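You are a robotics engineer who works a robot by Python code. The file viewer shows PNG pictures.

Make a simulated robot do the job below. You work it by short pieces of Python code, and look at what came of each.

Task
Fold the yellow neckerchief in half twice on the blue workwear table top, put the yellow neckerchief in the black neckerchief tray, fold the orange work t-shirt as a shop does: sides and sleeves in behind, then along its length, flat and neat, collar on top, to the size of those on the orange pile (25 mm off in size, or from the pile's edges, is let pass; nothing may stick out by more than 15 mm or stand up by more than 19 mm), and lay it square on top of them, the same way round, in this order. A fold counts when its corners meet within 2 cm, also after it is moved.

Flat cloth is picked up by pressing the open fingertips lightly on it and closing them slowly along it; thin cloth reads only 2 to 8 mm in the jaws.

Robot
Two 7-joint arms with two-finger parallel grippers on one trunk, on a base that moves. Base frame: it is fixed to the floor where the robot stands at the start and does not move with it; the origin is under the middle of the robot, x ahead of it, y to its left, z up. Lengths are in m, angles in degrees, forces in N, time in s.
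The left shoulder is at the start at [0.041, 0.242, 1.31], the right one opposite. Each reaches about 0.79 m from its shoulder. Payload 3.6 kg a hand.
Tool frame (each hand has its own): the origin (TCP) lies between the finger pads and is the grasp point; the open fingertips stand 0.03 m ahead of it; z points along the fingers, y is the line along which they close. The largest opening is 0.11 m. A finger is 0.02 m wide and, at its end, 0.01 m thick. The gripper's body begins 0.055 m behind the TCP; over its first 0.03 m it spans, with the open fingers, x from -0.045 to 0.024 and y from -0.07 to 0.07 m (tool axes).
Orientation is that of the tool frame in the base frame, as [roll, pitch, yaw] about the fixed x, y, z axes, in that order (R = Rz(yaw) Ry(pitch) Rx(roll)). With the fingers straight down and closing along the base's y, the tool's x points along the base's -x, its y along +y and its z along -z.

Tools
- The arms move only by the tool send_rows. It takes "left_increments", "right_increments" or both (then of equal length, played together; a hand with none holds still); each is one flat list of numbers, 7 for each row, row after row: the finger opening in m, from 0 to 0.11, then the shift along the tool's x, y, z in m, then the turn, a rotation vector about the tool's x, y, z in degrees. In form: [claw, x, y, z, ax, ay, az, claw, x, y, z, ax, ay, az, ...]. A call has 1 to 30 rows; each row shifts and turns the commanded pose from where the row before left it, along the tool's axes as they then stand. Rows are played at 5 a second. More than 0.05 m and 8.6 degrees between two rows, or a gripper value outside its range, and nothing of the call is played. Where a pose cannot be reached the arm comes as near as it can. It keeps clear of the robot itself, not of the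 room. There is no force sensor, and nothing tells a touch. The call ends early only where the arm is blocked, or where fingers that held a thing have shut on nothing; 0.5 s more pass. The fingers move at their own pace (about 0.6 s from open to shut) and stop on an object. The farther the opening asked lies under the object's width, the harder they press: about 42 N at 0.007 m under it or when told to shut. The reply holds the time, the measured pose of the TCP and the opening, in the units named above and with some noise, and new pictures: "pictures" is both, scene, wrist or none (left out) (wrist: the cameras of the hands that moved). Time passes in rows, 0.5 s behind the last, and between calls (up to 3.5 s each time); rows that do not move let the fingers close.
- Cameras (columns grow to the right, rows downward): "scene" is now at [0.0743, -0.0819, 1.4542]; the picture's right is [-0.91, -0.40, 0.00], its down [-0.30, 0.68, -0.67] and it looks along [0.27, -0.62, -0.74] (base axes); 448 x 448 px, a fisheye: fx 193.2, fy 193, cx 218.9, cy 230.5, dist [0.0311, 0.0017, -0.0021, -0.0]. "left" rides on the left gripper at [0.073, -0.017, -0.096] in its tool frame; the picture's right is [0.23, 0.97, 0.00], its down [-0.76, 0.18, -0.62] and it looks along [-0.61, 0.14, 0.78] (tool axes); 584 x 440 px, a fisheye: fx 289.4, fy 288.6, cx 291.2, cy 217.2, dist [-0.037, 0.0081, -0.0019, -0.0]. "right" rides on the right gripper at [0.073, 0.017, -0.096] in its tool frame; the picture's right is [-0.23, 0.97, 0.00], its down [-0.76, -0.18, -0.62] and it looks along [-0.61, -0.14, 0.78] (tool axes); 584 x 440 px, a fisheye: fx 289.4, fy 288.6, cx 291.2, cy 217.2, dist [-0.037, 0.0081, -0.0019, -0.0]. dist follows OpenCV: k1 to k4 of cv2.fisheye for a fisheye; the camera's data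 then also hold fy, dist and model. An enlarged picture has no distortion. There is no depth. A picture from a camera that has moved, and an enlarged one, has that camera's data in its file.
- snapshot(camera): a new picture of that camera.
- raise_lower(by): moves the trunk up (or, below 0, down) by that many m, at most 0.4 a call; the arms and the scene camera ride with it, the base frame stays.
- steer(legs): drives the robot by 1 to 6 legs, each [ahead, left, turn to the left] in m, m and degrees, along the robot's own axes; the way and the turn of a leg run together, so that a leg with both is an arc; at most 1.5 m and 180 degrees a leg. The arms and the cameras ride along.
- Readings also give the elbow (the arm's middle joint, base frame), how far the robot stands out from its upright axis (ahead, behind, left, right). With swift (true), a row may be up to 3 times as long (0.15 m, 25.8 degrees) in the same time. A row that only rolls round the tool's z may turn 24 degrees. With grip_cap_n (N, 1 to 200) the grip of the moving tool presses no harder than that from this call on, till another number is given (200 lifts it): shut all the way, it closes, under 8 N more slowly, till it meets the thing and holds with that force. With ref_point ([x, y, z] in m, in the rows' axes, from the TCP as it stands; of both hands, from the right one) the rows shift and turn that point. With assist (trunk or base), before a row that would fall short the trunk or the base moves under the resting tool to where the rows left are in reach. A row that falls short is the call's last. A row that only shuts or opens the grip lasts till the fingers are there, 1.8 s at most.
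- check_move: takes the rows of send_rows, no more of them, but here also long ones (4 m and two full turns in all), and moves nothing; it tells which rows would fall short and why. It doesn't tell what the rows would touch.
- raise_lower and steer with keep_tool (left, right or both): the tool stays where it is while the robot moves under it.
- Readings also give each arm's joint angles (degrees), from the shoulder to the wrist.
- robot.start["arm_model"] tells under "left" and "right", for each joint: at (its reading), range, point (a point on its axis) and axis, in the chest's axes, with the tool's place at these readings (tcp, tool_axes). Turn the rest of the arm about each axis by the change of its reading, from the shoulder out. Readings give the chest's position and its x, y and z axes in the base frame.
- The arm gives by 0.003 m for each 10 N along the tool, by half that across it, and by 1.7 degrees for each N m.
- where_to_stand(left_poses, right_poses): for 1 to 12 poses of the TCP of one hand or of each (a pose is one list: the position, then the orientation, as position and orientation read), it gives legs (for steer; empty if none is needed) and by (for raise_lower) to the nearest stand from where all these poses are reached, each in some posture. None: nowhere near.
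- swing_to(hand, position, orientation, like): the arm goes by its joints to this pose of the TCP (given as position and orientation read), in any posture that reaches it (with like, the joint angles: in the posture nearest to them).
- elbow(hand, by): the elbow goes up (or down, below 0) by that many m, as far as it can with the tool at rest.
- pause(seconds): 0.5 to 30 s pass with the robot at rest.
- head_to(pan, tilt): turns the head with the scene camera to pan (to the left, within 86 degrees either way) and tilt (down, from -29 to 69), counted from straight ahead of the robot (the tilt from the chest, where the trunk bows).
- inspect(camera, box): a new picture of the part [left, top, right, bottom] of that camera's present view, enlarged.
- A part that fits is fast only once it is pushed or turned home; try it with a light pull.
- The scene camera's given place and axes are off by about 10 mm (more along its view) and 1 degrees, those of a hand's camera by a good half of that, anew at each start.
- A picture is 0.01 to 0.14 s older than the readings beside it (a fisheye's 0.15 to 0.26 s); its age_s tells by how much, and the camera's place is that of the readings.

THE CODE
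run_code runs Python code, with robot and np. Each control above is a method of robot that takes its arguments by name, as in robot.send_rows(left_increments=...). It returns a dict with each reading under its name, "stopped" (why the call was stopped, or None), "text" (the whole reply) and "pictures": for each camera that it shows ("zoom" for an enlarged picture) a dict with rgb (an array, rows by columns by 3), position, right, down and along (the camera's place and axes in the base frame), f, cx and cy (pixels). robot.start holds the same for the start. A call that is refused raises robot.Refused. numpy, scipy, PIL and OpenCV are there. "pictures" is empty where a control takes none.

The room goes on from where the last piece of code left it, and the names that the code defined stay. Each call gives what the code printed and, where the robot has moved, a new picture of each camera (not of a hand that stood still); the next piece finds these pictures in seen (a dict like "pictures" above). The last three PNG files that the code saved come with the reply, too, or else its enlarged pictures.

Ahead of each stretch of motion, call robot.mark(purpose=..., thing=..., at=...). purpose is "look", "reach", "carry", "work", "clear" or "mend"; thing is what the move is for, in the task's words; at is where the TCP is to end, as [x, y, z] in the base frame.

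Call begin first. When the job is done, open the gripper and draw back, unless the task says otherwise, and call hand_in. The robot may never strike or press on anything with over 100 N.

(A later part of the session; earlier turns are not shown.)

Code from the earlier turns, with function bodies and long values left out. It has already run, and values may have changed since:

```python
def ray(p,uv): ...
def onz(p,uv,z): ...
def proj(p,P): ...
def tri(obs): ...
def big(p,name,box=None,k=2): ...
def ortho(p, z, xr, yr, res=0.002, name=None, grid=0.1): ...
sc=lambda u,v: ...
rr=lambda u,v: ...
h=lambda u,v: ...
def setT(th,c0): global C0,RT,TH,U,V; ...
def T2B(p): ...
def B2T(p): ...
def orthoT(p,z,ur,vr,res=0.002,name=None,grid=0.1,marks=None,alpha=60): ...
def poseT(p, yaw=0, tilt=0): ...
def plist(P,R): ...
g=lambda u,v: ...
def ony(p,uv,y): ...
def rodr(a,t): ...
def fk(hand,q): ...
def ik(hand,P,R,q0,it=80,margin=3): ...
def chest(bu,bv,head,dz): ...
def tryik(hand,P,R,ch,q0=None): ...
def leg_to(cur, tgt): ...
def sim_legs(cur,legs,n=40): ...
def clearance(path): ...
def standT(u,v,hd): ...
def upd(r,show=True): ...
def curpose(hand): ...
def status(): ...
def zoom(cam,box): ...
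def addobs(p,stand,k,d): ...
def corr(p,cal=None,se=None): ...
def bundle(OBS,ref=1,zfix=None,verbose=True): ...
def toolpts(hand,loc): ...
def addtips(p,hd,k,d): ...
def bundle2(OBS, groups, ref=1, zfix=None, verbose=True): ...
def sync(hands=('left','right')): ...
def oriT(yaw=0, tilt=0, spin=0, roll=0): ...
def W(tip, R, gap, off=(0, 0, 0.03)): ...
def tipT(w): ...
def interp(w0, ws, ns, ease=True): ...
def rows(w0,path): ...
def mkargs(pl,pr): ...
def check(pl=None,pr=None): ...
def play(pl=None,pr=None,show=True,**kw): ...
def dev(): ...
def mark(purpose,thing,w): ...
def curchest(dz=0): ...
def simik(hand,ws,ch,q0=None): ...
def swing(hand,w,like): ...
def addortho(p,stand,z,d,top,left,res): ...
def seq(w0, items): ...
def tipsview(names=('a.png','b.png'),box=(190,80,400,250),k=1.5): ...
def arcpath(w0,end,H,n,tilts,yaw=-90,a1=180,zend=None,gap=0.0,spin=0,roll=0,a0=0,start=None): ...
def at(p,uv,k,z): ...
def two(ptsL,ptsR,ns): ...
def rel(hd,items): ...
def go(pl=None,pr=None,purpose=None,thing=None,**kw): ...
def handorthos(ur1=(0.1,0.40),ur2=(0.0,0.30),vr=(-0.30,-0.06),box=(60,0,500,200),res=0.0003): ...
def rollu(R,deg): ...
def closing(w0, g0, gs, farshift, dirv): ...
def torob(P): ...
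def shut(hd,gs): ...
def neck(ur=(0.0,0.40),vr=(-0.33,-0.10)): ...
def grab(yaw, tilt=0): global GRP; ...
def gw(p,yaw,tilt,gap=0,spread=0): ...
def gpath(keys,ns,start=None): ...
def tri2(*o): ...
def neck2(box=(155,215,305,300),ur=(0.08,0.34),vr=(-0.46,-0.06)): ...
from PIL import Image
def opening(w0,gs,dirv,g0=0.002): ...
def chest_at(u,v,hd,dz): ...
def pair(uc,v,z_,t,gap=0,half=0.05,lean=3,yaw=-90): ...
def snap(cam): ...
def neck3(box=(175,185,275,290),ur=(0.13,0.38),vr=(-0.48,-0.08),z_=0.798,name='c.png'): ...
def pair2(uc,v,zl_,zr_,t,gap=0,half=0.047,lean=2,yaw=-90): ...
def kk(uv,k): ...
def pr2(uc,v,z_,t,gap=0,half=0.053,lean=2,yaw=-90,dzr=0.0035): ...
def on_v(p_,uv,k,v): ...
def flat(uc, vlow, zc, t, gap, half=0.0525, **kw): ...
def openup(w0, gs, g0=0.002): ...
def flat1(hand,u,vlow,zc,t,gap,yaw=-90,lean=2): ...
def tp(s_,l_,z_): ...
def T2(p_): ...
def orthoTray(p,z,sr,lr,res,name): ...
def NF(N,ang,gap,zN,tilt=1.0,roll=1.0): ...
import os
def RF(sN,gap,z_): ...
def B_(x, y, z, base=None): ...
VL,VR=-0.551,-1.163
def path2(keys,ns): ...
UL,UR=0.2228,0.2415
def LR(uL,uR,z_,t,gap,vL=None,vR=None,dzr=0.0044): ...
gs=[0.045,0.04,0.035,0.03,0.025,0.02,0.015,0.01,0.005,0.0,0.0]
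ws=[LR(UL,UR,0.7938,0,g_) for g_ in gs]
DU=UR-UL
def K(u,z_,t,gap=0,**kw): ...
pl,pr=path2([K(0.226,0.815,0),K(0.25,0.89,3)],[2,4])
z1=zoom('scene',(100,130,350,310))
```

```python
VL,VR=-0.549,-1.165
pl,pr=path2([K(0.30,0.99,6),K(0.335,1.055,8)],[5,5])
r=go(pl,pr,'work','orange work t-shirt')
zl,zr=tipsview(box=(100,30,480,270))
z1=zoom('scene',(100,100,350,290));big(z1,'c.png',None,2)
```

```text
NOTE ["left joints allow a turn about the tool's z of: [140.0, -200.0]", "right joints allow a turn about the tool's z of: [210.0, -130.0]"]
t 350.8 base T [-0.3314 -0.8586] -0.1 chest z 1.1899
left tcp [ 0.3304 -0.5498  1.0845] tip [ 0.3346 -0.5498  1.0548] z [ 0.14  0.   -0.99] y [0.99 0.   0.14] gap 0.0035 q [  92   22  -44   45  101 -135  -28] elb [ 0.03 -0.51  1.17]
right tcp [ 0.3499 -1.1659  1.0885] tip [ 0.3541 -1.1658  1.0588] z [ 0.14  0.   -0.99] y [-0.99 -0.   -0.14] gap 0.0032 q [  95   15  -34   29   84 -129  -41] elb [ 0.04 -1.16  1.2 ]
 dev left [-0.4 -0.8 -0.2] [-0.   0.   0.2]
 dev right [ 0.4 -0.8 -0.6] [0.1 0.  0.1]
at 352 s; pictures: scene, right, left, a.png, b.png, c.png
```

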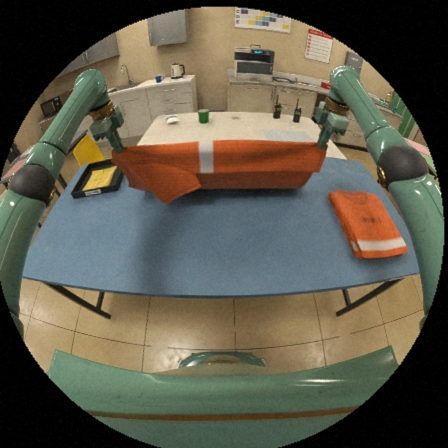

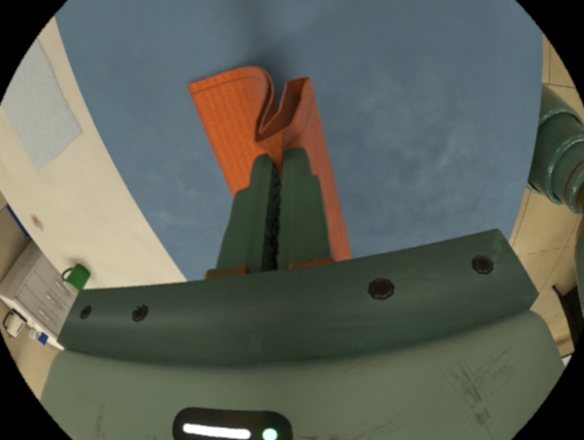

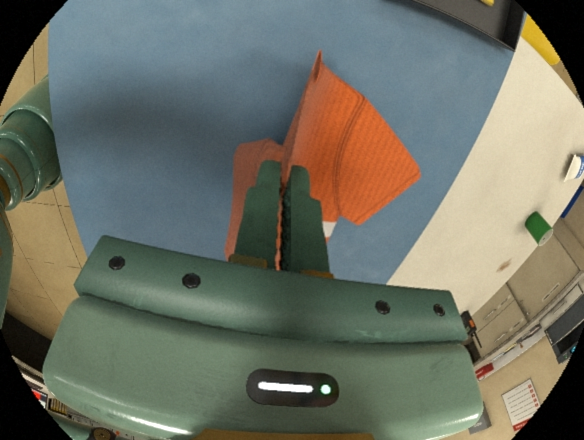

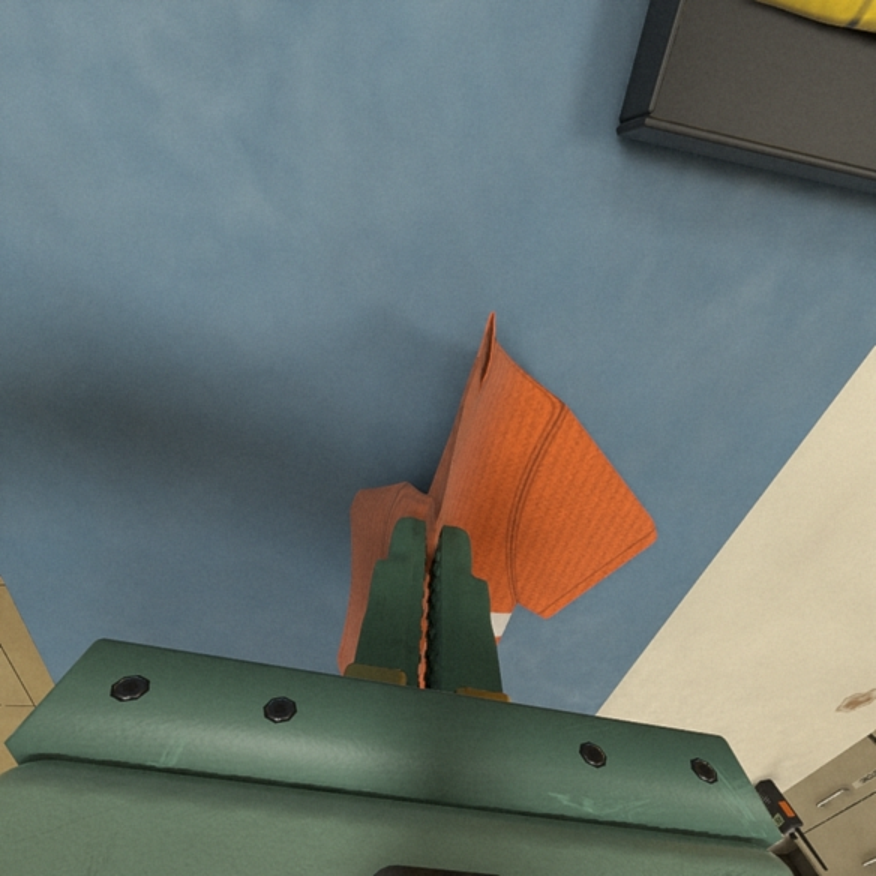

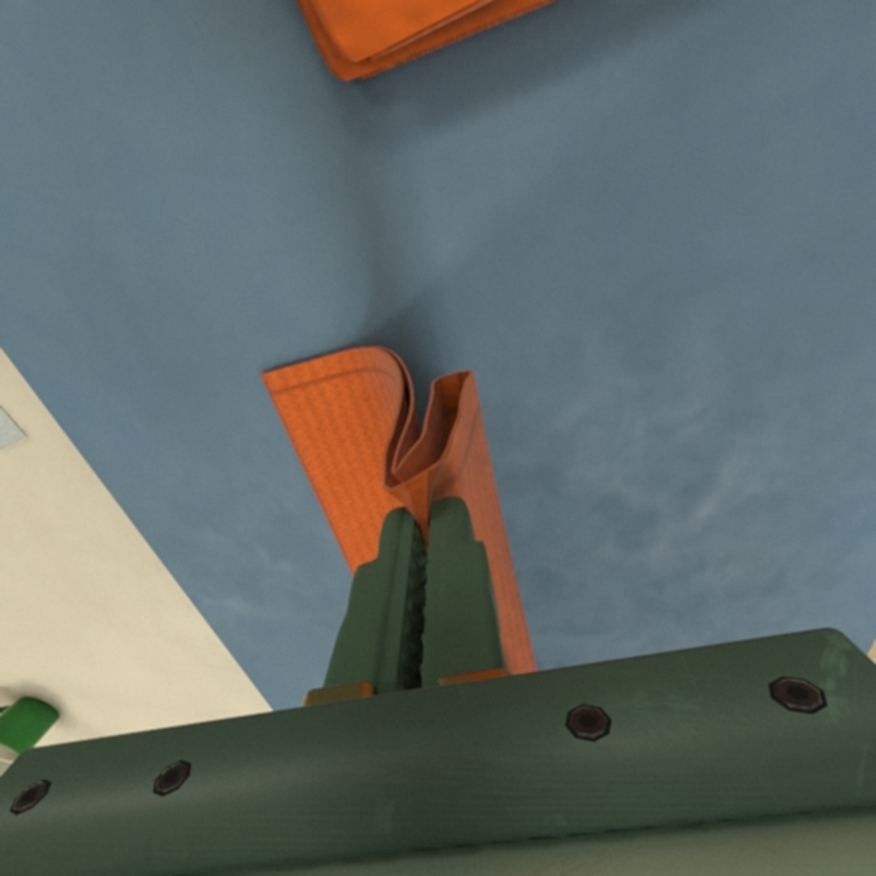

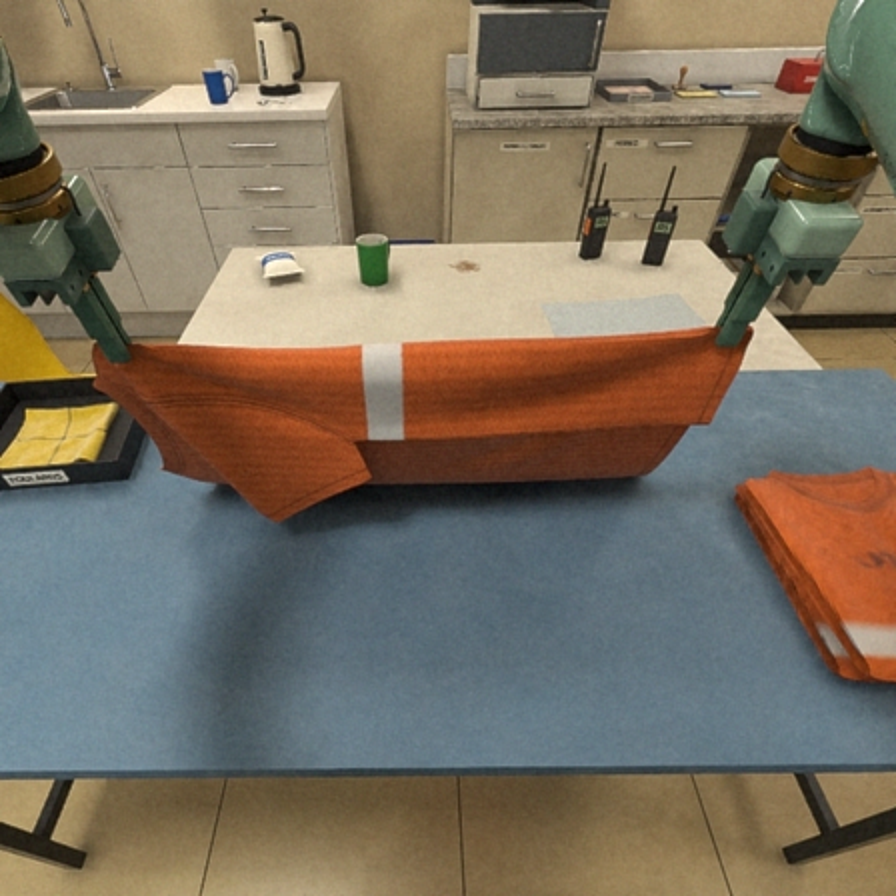

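```python
for z_ in (0.80,0.815,0.83,0.845): print(z_,'sleeve tip',at(z1,(280,521),2,z_).round(3))
def on_u(p_,uv,k,u):
    a_=at(p_,uv,k,0.7); c_=B2T(corr(p_)['position']); t=(u-c_[0])/(a_[0]-c_[0]); return c_+t*(a_-c_)
print('top mid',on_u(z1,(430,343),2,0.342).round(3),'flap edge mid',on_u(z1,(430,438),2,0.32).round(3))
zp2=zoom('scene',(322,180,412,268));big(zp2,'a.png',None,2)
orthoT([corr(zp2)],0.832,(0.0,0.5),(-1.7,-1.22),0.0007,'b.png',grid=0.05,alpha=40)
zz=zoom('scene',(140,170,210,225));big(zz,'c.png',None,2)
```

```text
0.8 sleeve tip [ 0.353 -0.647  0.8  ]
0.815 sleeve tip [ 0.338 -0.653  0.815]
0.83 sleeve tip [ 0.323 -0.659  0.83 ]
0.845 sleeve tip [ 0.307 -0.665  0.845]
top mid [ 0.342 -0.863  1.061] flap edge mid [ 0.32  -0.863  0.963]
at 352 s; pictures: a.png, b.png, c.png
```

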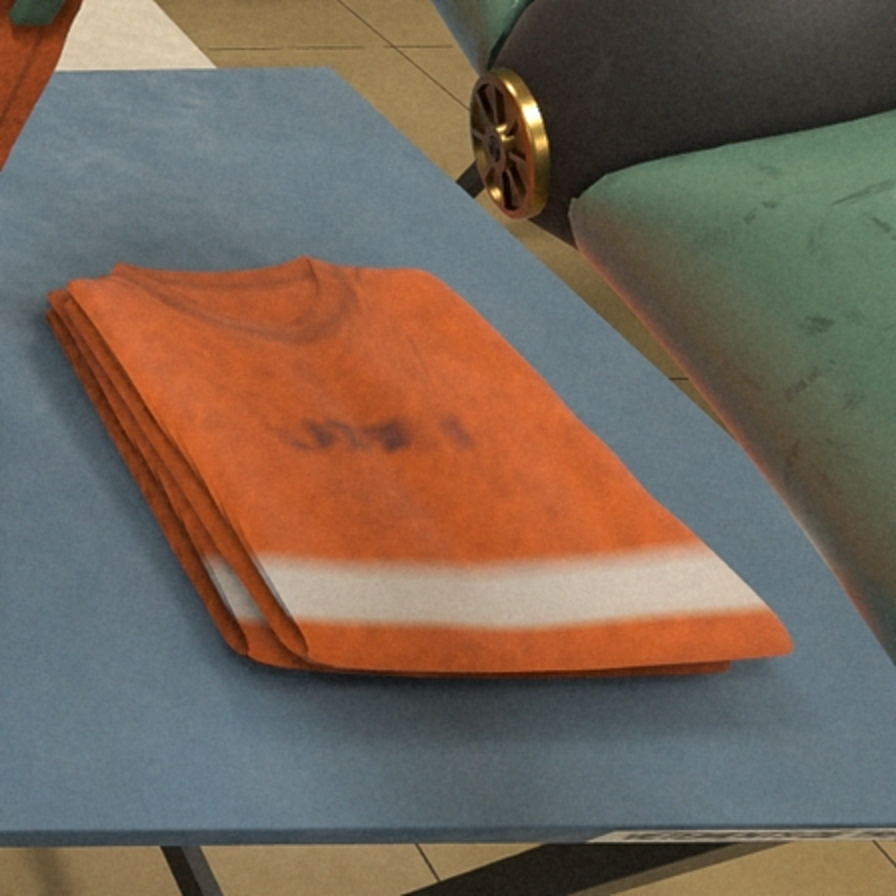

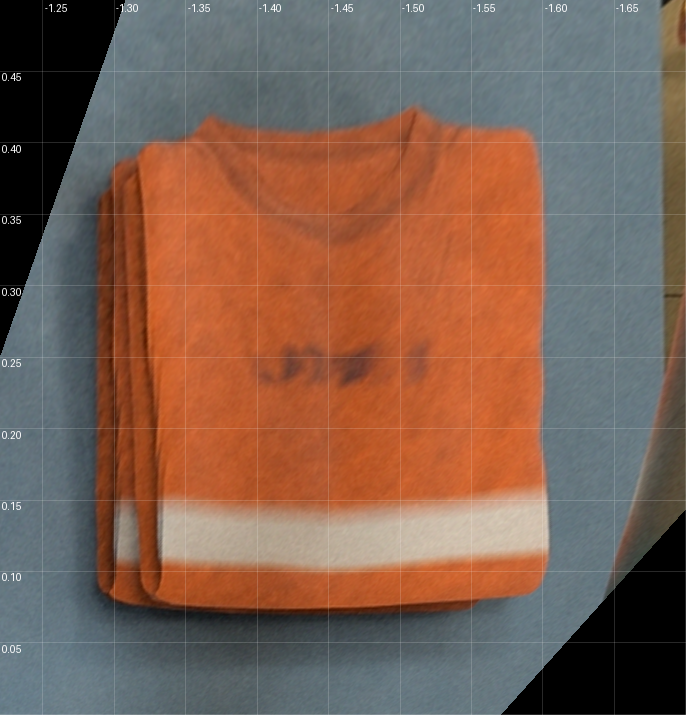

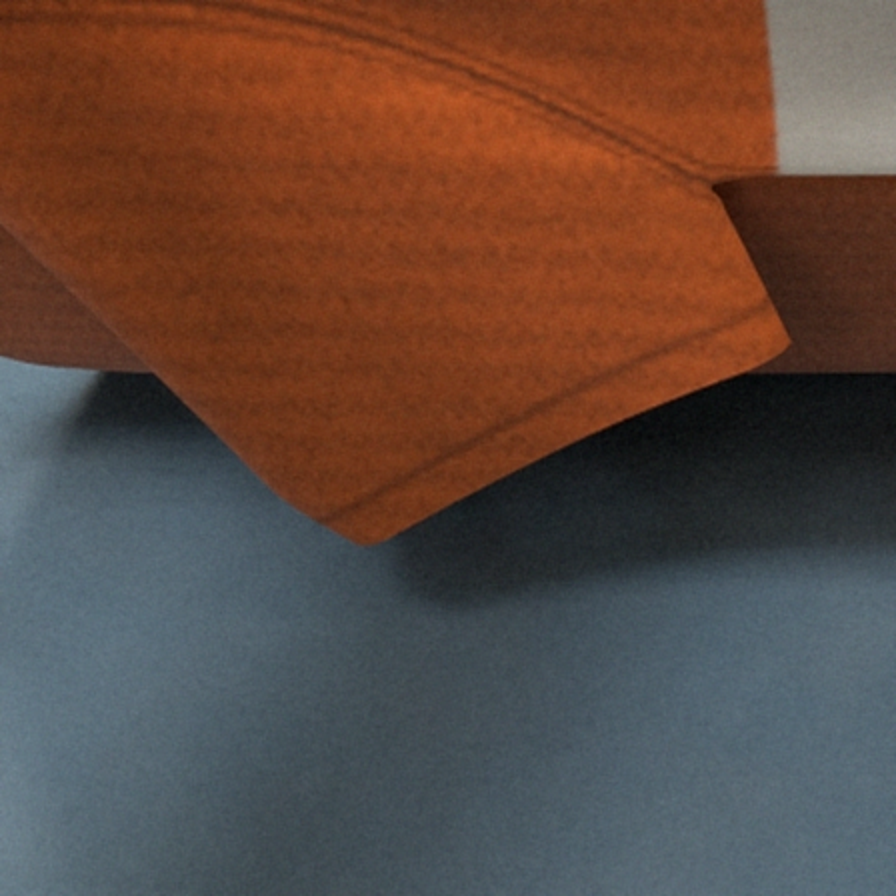

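```python
pl,pr=path2([K(0.327,1.028,9),K(0.275,0.972,13),K(0.197,0.888,19),K(0.128,0.833,25),K(0.072,0.808,30)],[3,5,7,5,6])
r=go(pl,pr,'work','orange work t-shirt')
zl,zr=tipsview(box=(130,30,450,270))
z1=zoom('scene',(105,160,340,310));orthoT([corr(z1)],0.802,(-0.05,0.62),(-1.28,-0.42),0.001,'c.png',grid=0.05,alpha=40);
```

```text
NOTE ["left joints allow a turn about the tool's z of: [170.0, -220.0]", "right joints allow a turn about the tool's z of: [150.0, -170.0]"]
t 358.0 base T [-0.3314 -0.8586] -0.1 chest z 1.1892
left tcp [ 0.0565 -0.5495  0.834 ] tip [ 0.0715 -0.5496  0.808 ] z [ 0.5  -0.   -0.87] y [ 0.87 -0.    0.5 ] gap 0.0035 q [  9  64 -33 132  48 -80 -11] elb [-0.24 -0.34  1.04]
right tcp [ 0.0763 -1.1654  0.8376] tip [ 0.0912 -1.1655  0.8116] z [ 0.5  -0.   -0.87] y [-0.87  0.   -0.5 ] gap 0.0032 q [  2  48 -15 129  53 -92 -24] elb [-0.26 -1.32  0.97]
 dev left [-0.5 -0.6  0. ] [-0.2  0.  -0.2]
 dev right [ 0.5 -0.5 -0.8] [ 0.   0.2 -0.2]
at 358 s; pictures: scene, right, left, a.png, b.png, c.png
```

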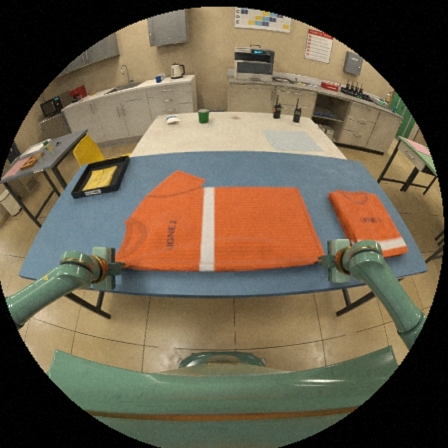

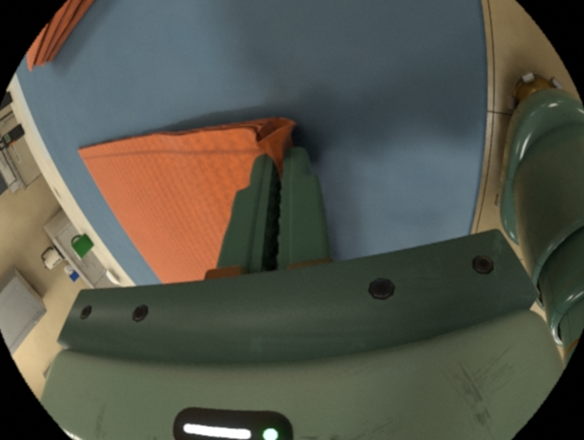

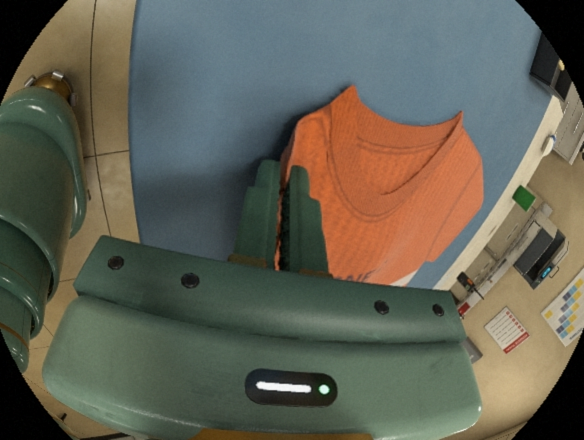

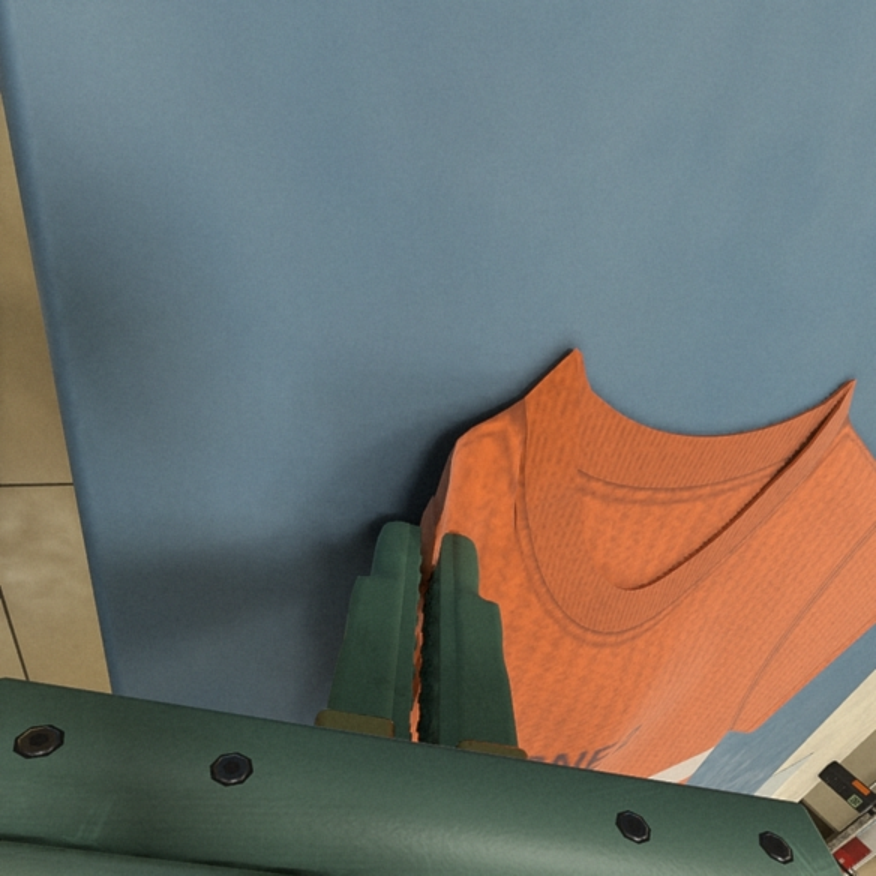

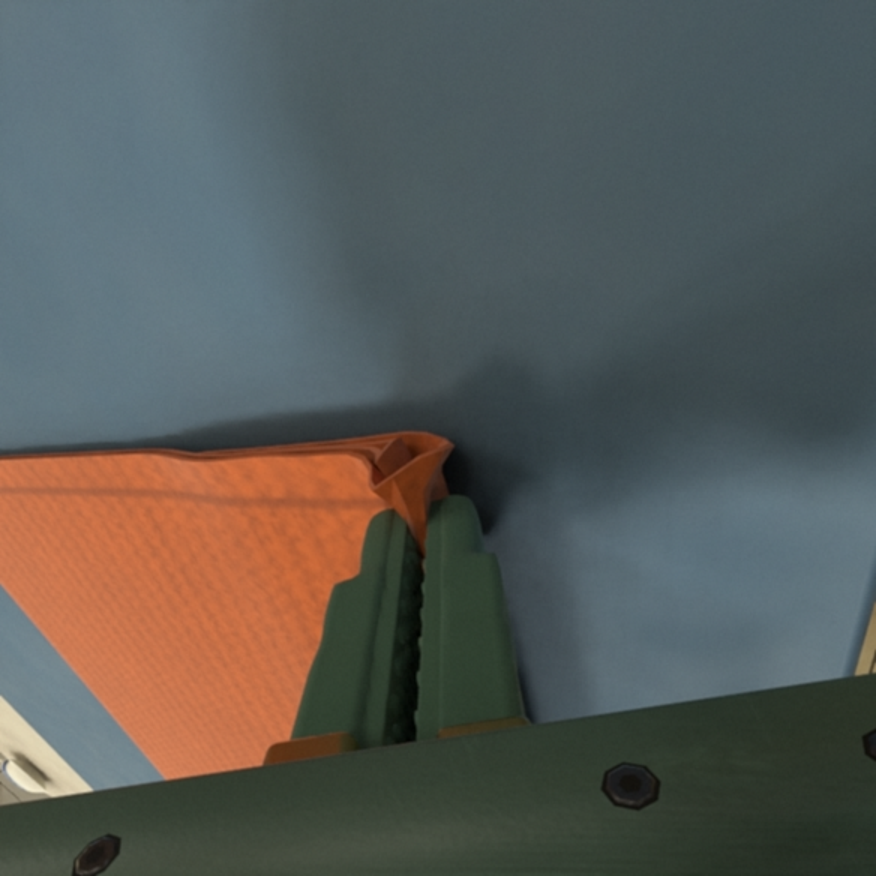

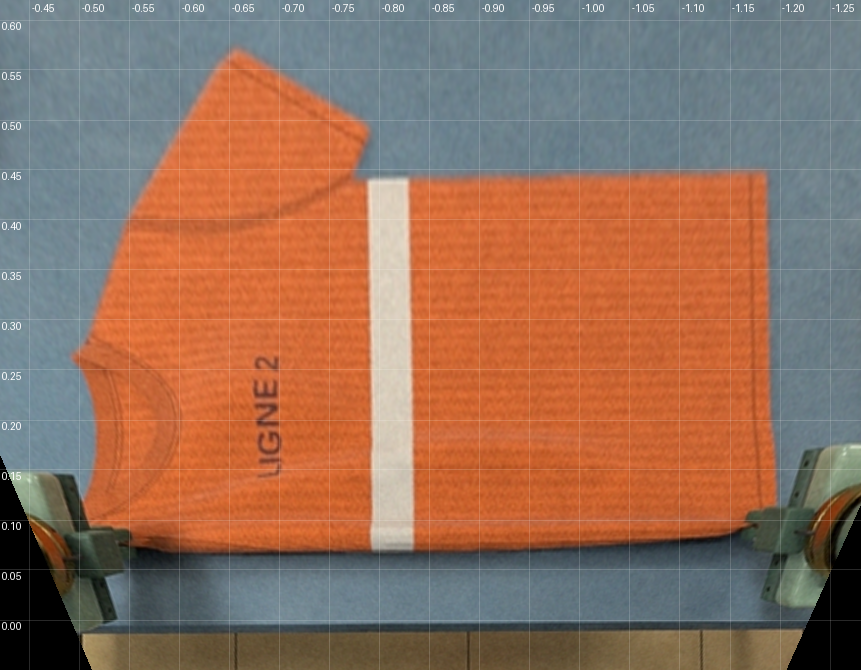

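```python
pl,pr=path2([K(0.070,0.8055,30)],[1])
pl+=openup(pl[-1],[0.014,0.026],0.0035); pr+=openup(pr[-1],[0.014,0.026],0.0035)
it=[((-d,0,dz),0.026) for d,dz in [(0.005,0.0),(0.012,0.001),(0.02,0.004),(0.028,0.011),(0.034,0.023),(0.035,0.042)]]
pl+=seq(pl[-1],it); pr+=seq(pr[-1],it)
a_,b_=LR(0.09,0.10,0.895,18,0.04);c_,d_=LR(0.235,0.235,0.885,3,0.05)
pl+=interp(pl[-1],[a_,c_],[3,6]);pr+=interp(pr[-1],[b_,d_],[3,6])
r=go(pl,pr,'clear','orange work t-shirt')
z1=zoom('scene',(105,160,340,310));orthoT([corr(z1)],0.802,(-0.05,0.62),(-1.28,-0.42),0.001,'c.png',grid=0.05,alpha=40)
zl,zr=tipsview(box=(60,20,520,270))
```

```text
NOTE ["left joints allow a turn about the tool's z of: [150.0, -190.0]", "right joints allow a turn about the tool's z of: [190.0, -160.0]"]
t 362.3 base T [-0.3314 -0.8586] -0.1 chest z 1.1894
left tcp [ 0.2324 -0.549   0.9151] tip [ 0.2341 -0.549   0.8851] z [ 0.06 -0.   -1.  ] y [1.   0.   0.06] gap 0.0503 q [  61   36  -42   80  101 -128  -18] elb [-0.04 -0.44  1.05]
right tcp [ 0.2333 -1.1658  0.9188] tip [ 0.2348 -1.1657  0.8888] z [ 0.05  0.01 -1.  ] y [-1.    0.   -0.05] gap 0.0503 q [  58   34  -34   80  100 -136  -16] elb [-0.04 -1.26  1.03]
 dev left [-0.9 -0.   0.1] [-0.1 -0.2  0.2]
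 dev right [-0.2 -0.7 -0.6] [ 0.3  0.2 -0.1]
at 362 s; pictures: scene, right, left, c.png, a.png, b.png
```

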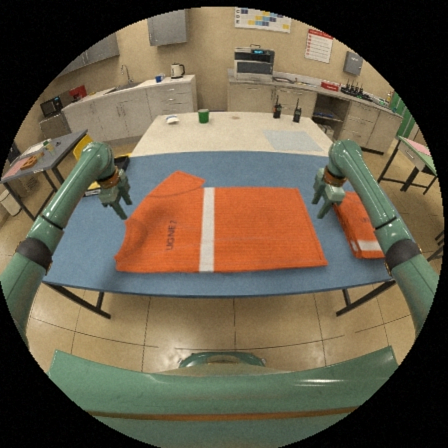

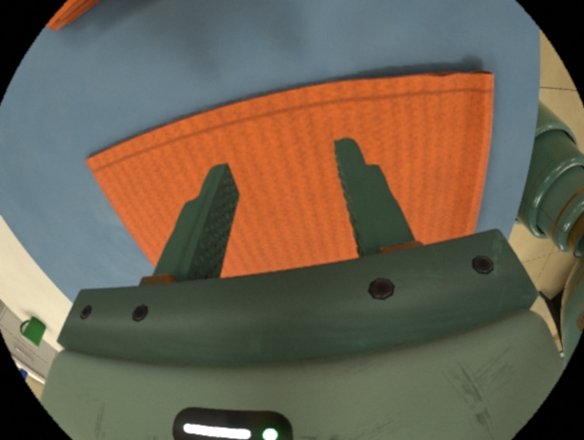

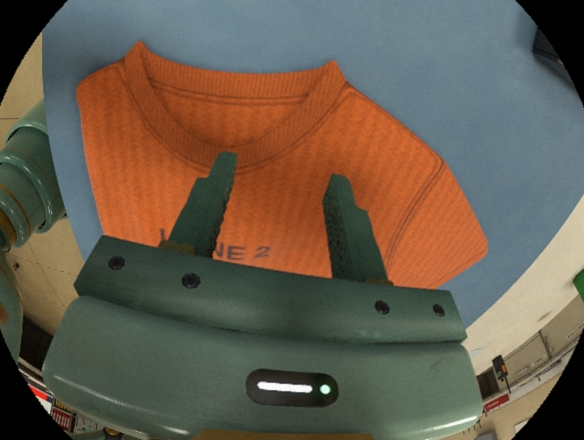

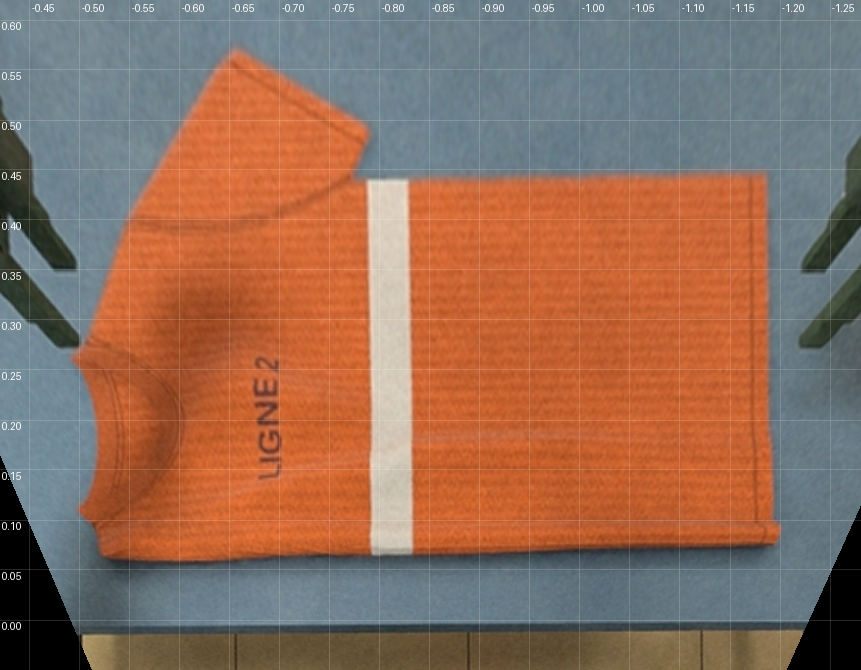

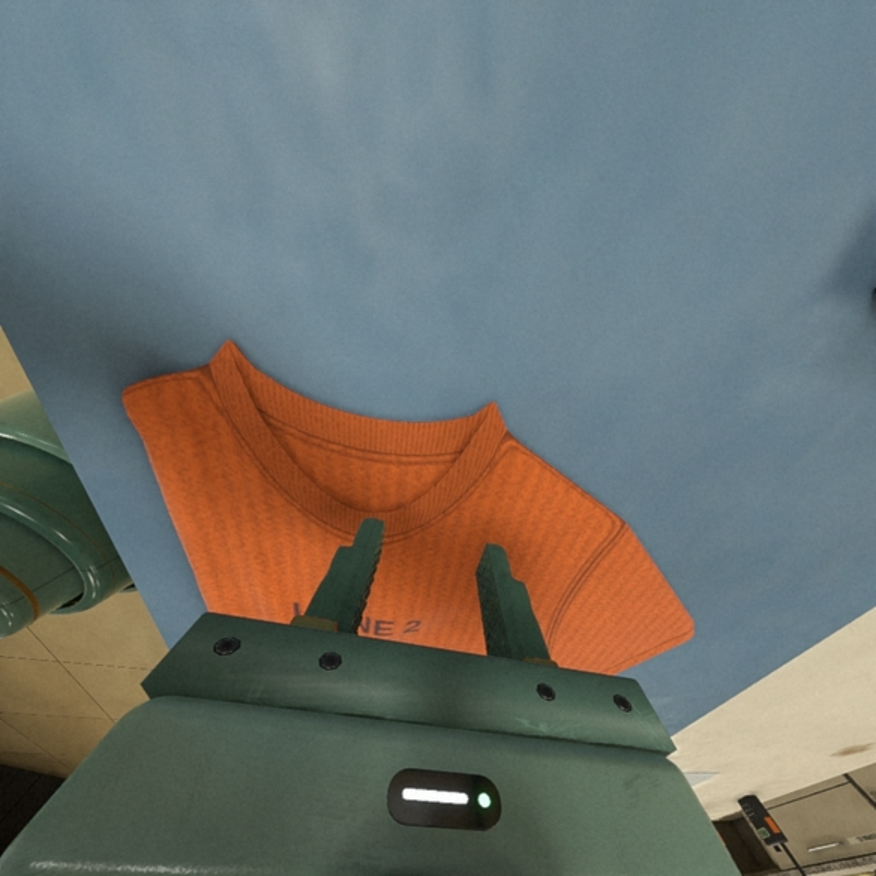

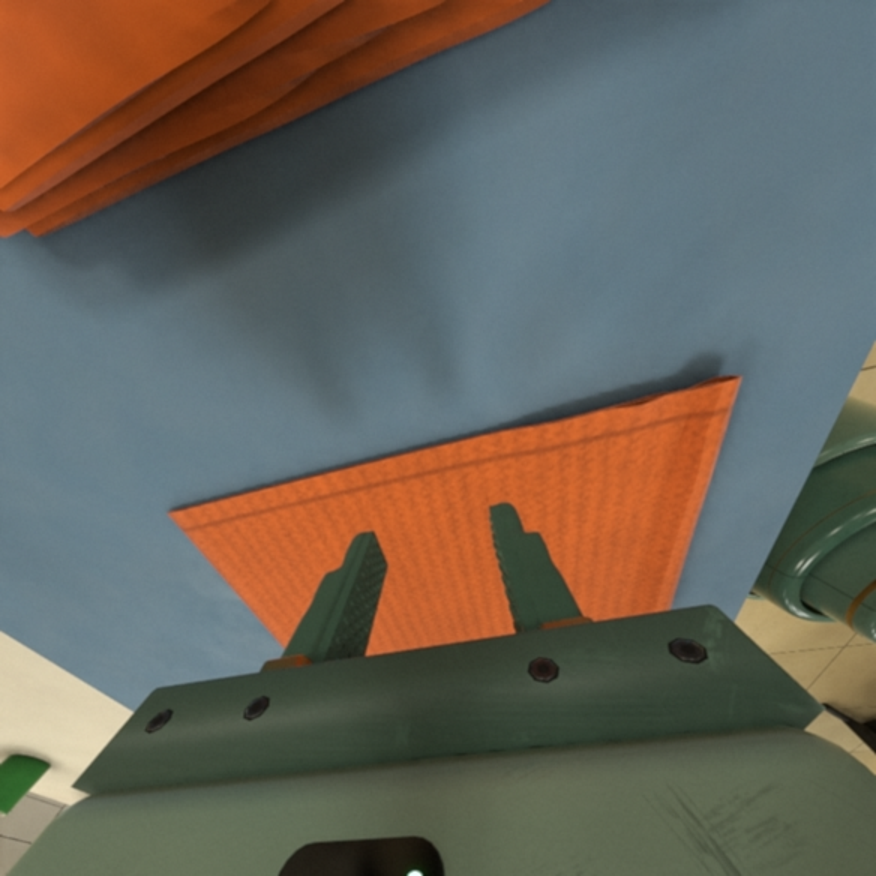

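```python
za=zoom('scene',(290,235,340,285));big(za,'a.png',None,2)
zb=zoom('right',(410,40,520,150));big(zb,'b.png',None,1.5)
zc=zoom('scene',(105,230,165,290));big(zc,'c.png',None,2)
```

```text
at 362 s; pictures: a.png, b.png, c.png
```

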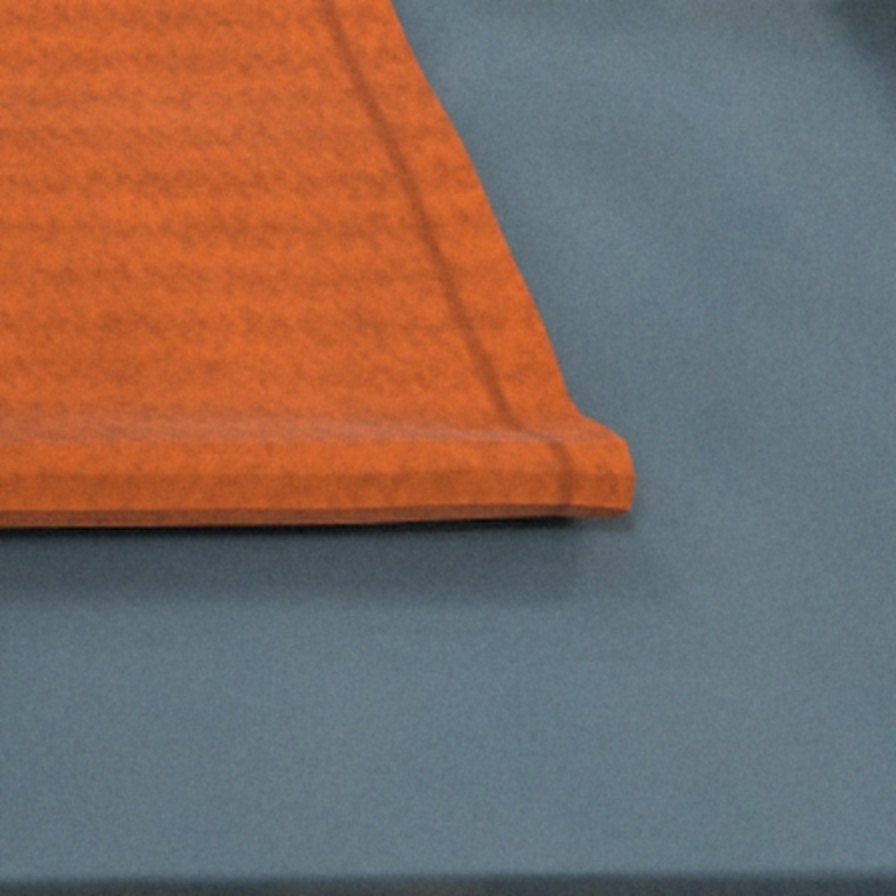

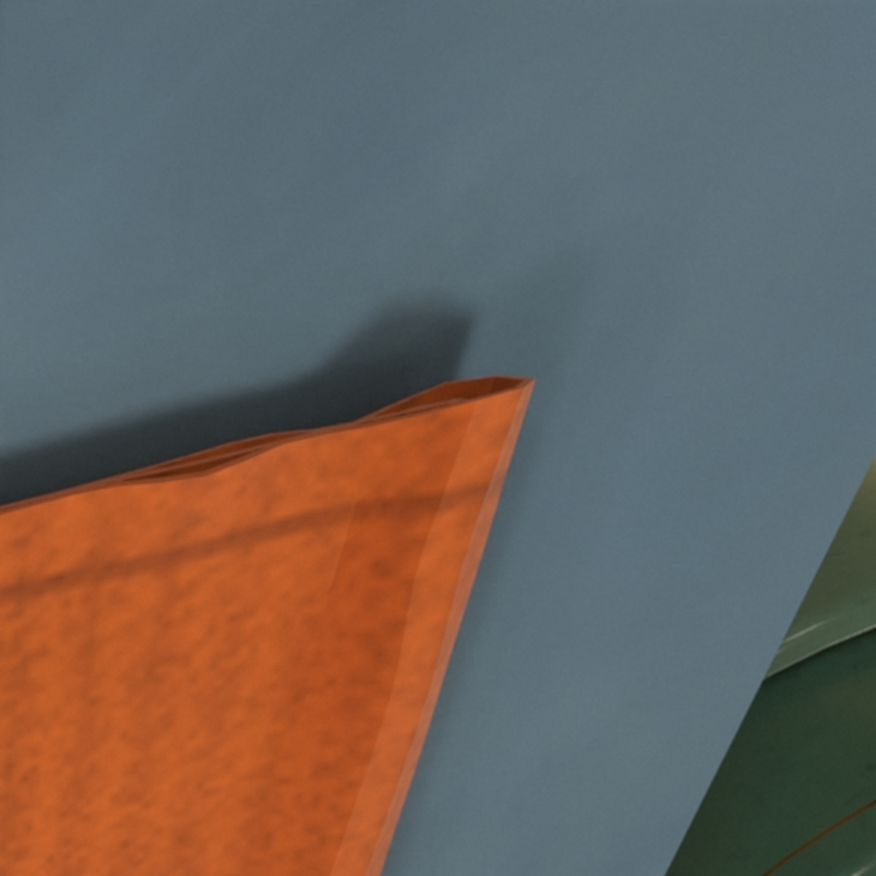

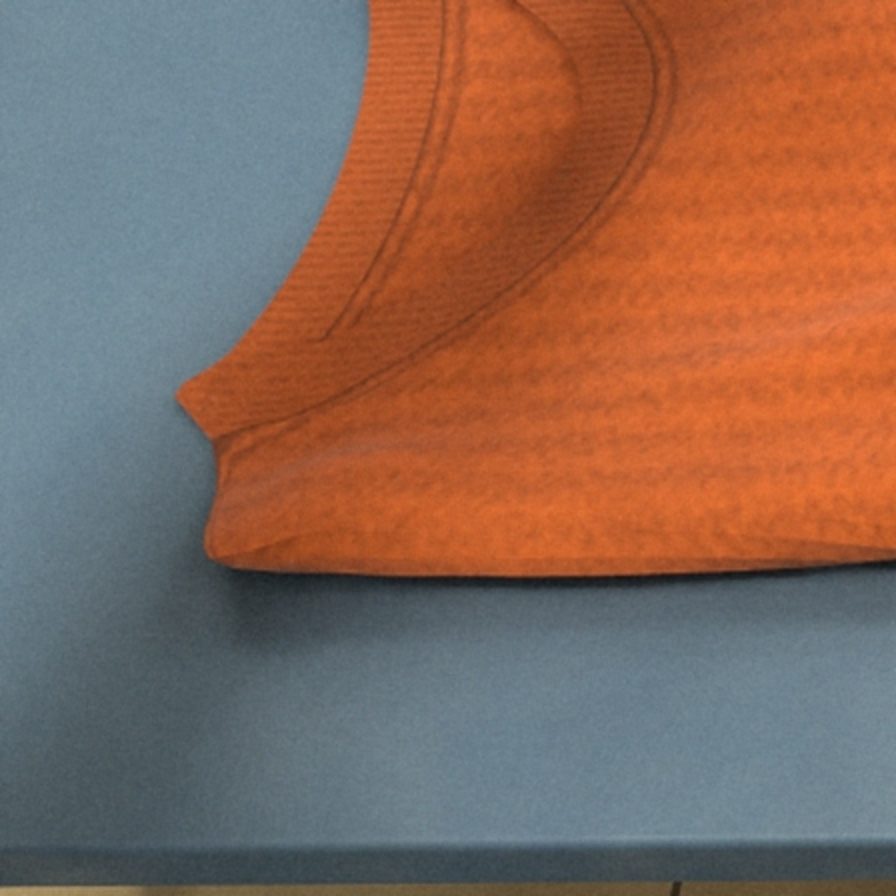

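```python
robot.mark(purpose='reach',thing='orange work t-shirt',at=[float(x) for x in T2B((0.305,-0.549,0.915))])
r=robot.steer(legs=[[0.072,0.0,0.0]]);upd(r,False);sync()
VL,VR=-0.553,-1.160
pl,pr=path2([(0.329,0.334,0.84,1,0.05),(0.331,0.336,0.812,0,0.05)],[3,3])
r=go(pl,pr,'reach','orange work t-shirt')
def wristortho(ur,vl,vr,zl_=0.797,zr_=0.801,res=0.0005):
    wl_=snap('left');wr_=snap('right')
    orthoT([corr(wl_)],zl_,ur,vl,res,'x.png',grid=0.02,alpha=40);orthoT([corr(wr_)],zr_,ur,vr,res,'y.png',grid=0.02,alpha=40)
    A,B=Image.open('x.png'),Image.open('y.png');I=Image.new('RGB',(A.width+B.width+5,A.height));I.paste(A,(0,0));I.paste(B,(A.width+5,0));I.save('c.png');os.remove('x.png');os.remove('y.png')
wristortho((0.04,0.48),(-0.68,-0.45),(-1.26,-1.03))
z1=zoom('scene',(100,170,345,330));orthoT([corr(z1)],0.800,(-0.05,0.62),(-1.28,-0.42),0.001,'a.png',grid=0.05,alpha=40);
```

```text
NOTE ["left joints allow a turn about the tool's z of: [130.0, -210.0]", "right joints allow a turn about the tool's z of: [210.0, -130.0]"]
t 365.7 base T [-0.2607 -0.856 ] 0.1 chest z 1.1896
left tcp [ 0.3315 -0.5528  0.8418] tip [ 0.3315 -0.5528  0.8118] z [-0.  0. -1.] y [ 1.  0. -0.] gap 0.0503 q [  61   27  -43   60   87 -116  -34] elb [ 0.05 -0.49  1.03]
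right tcp [ 0.3365 -1.1602  0.8457] tip [ 0.3365 -1.1602  0.8157] z [-0. -0. -1.] y [-1. -0.  0.] gap 0.0503 q [  59   24  -35   59   82 -120  -35] elb [ 0.05 -1.21  1.02]
 dev left [ 0.5  0.2 -0.2] [0.1 0.  0.1]
 dev right [ 0.5 -0.2 -0.7] [-0.1  0.   0. ]
at 366 s; pictures: scene, right, left, c.png, a.png
```

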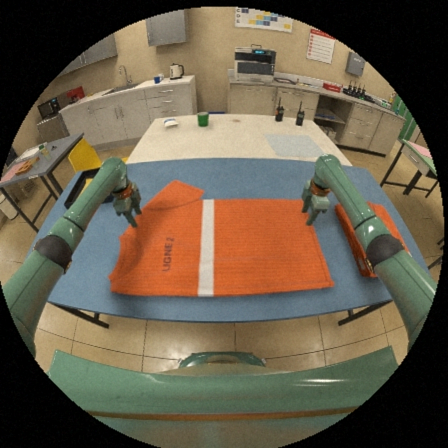

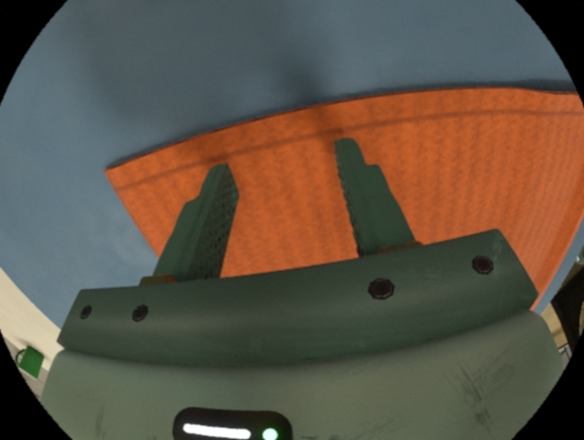

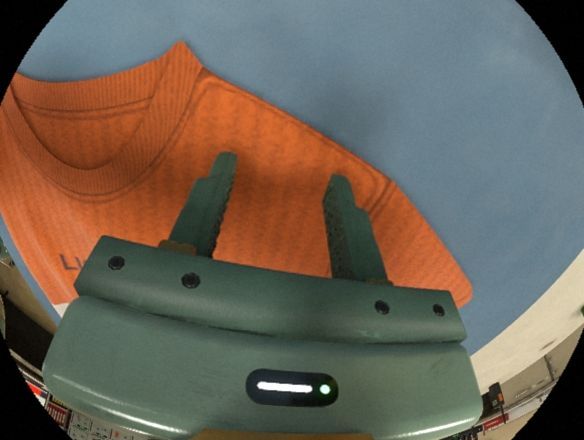

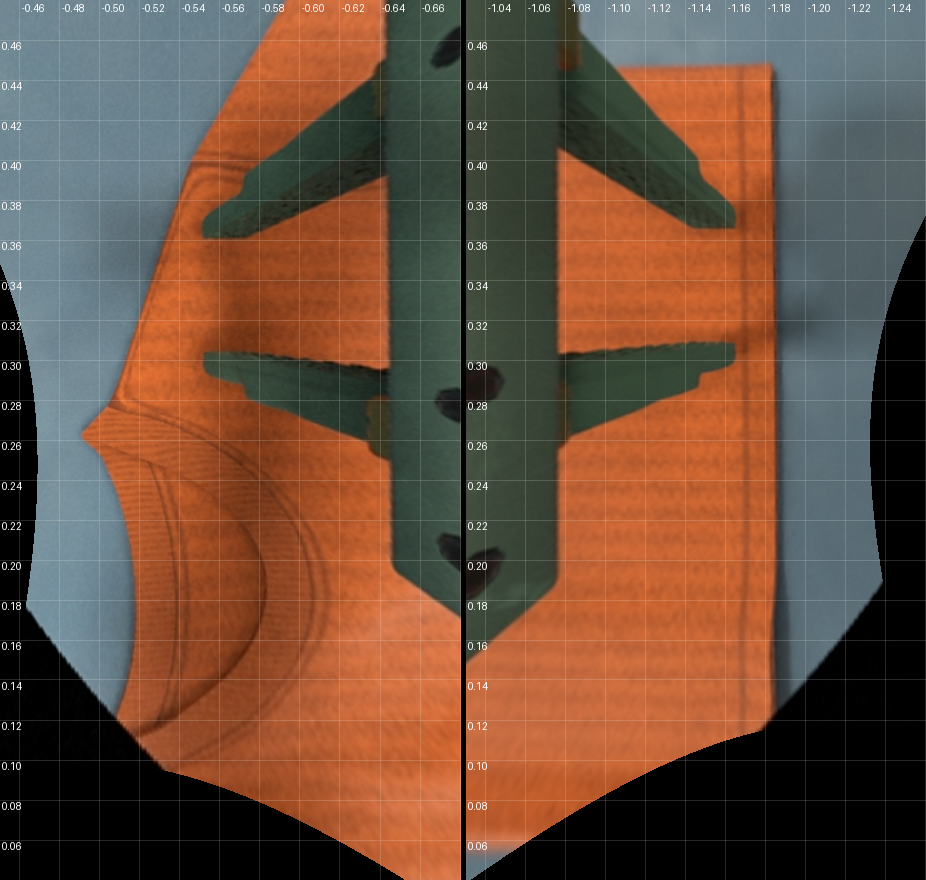

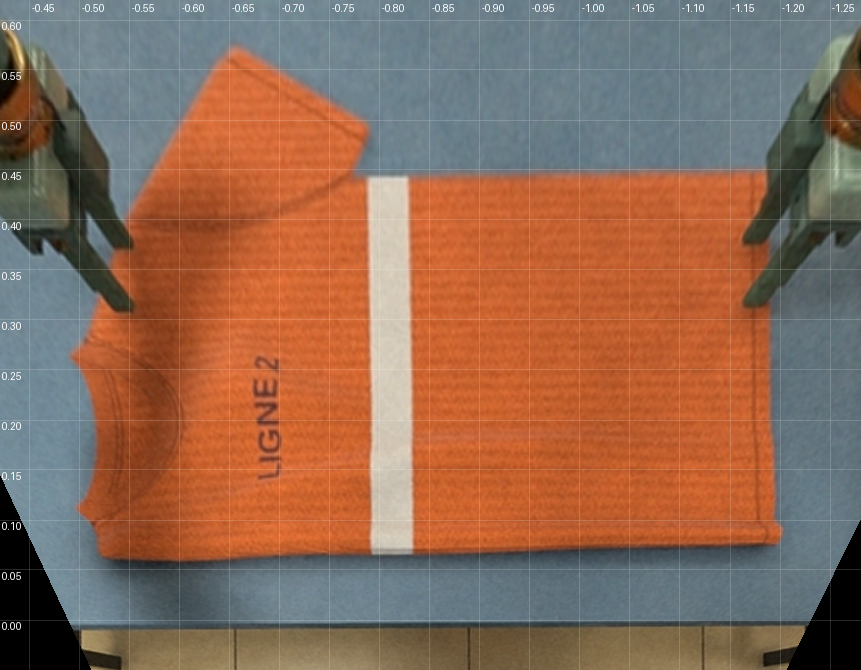

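```python
VL,VR=-0.555,-1.157
pl,pr=path2([(0.333,0.334,0.802,0,0.05),(0.333,0.334,0.7938,0,0.05)],[2,3])
gs=[0.05,0.045,0.04,0.035,0.03,0.025,0.02,0.015,0.01,0.005,0.0,0.0]
pl+=closing(pl[-1],0.05,gs,0.001,(-1,0,0));pr+=closing(pr[-1],0.05,gs,0.001,(-1,0,0))
r=go(pl,pr,'reach','orange work t-shirt')
zl,zr=tipsview(box=(170,70,420,270))
z1=zoom('scene',(100,170,345,330));orthoT([corr(z1)],0.800,(-0.05,0.62),(-1.28,-0.42),0.001,'c.png',grid=0.05,alpha=40);
```

```text
NOTE ["left joints allow a turn about the tool's z of: [140.0, -200.0]", "right joints allow a turn about the tool's z of: [260.0, -140.0]"]
t 369.3 base T [-0.2607 -0.856 ] 0.1 chest z 1.1896
left tcp [ 0.3117 -0.5556  0.8279] tip [ 0.3119 -0.5557  0.7979] z [ 0.01 -0.   -1.  ] y [1.   0.   0.01] gap 0.0036 q [  57   30  -43   67   87 -115  -32] elb [ 0.03 -0.48  1.02]
right tcp [ 0.3123 -1.157   0.832 ] tip [ 0.3123 -1.1569  0.802 ] z [ 0.  0. -1.] y [-1. -0. -0.] gap 0.0045 q [  54   27  -35   68   84 -121  -31] elb [ 0.03 -1.22  1.  ]
 dev left [ 1.9 -0.7  4.1] [-0.2 -0.3  0. ]
 dev right [1.3 0.1 3.8] [ 0.2 -0.1  0.1]
at 370 s; pictures: scene, right, left, a.png, b.png, c.png
```

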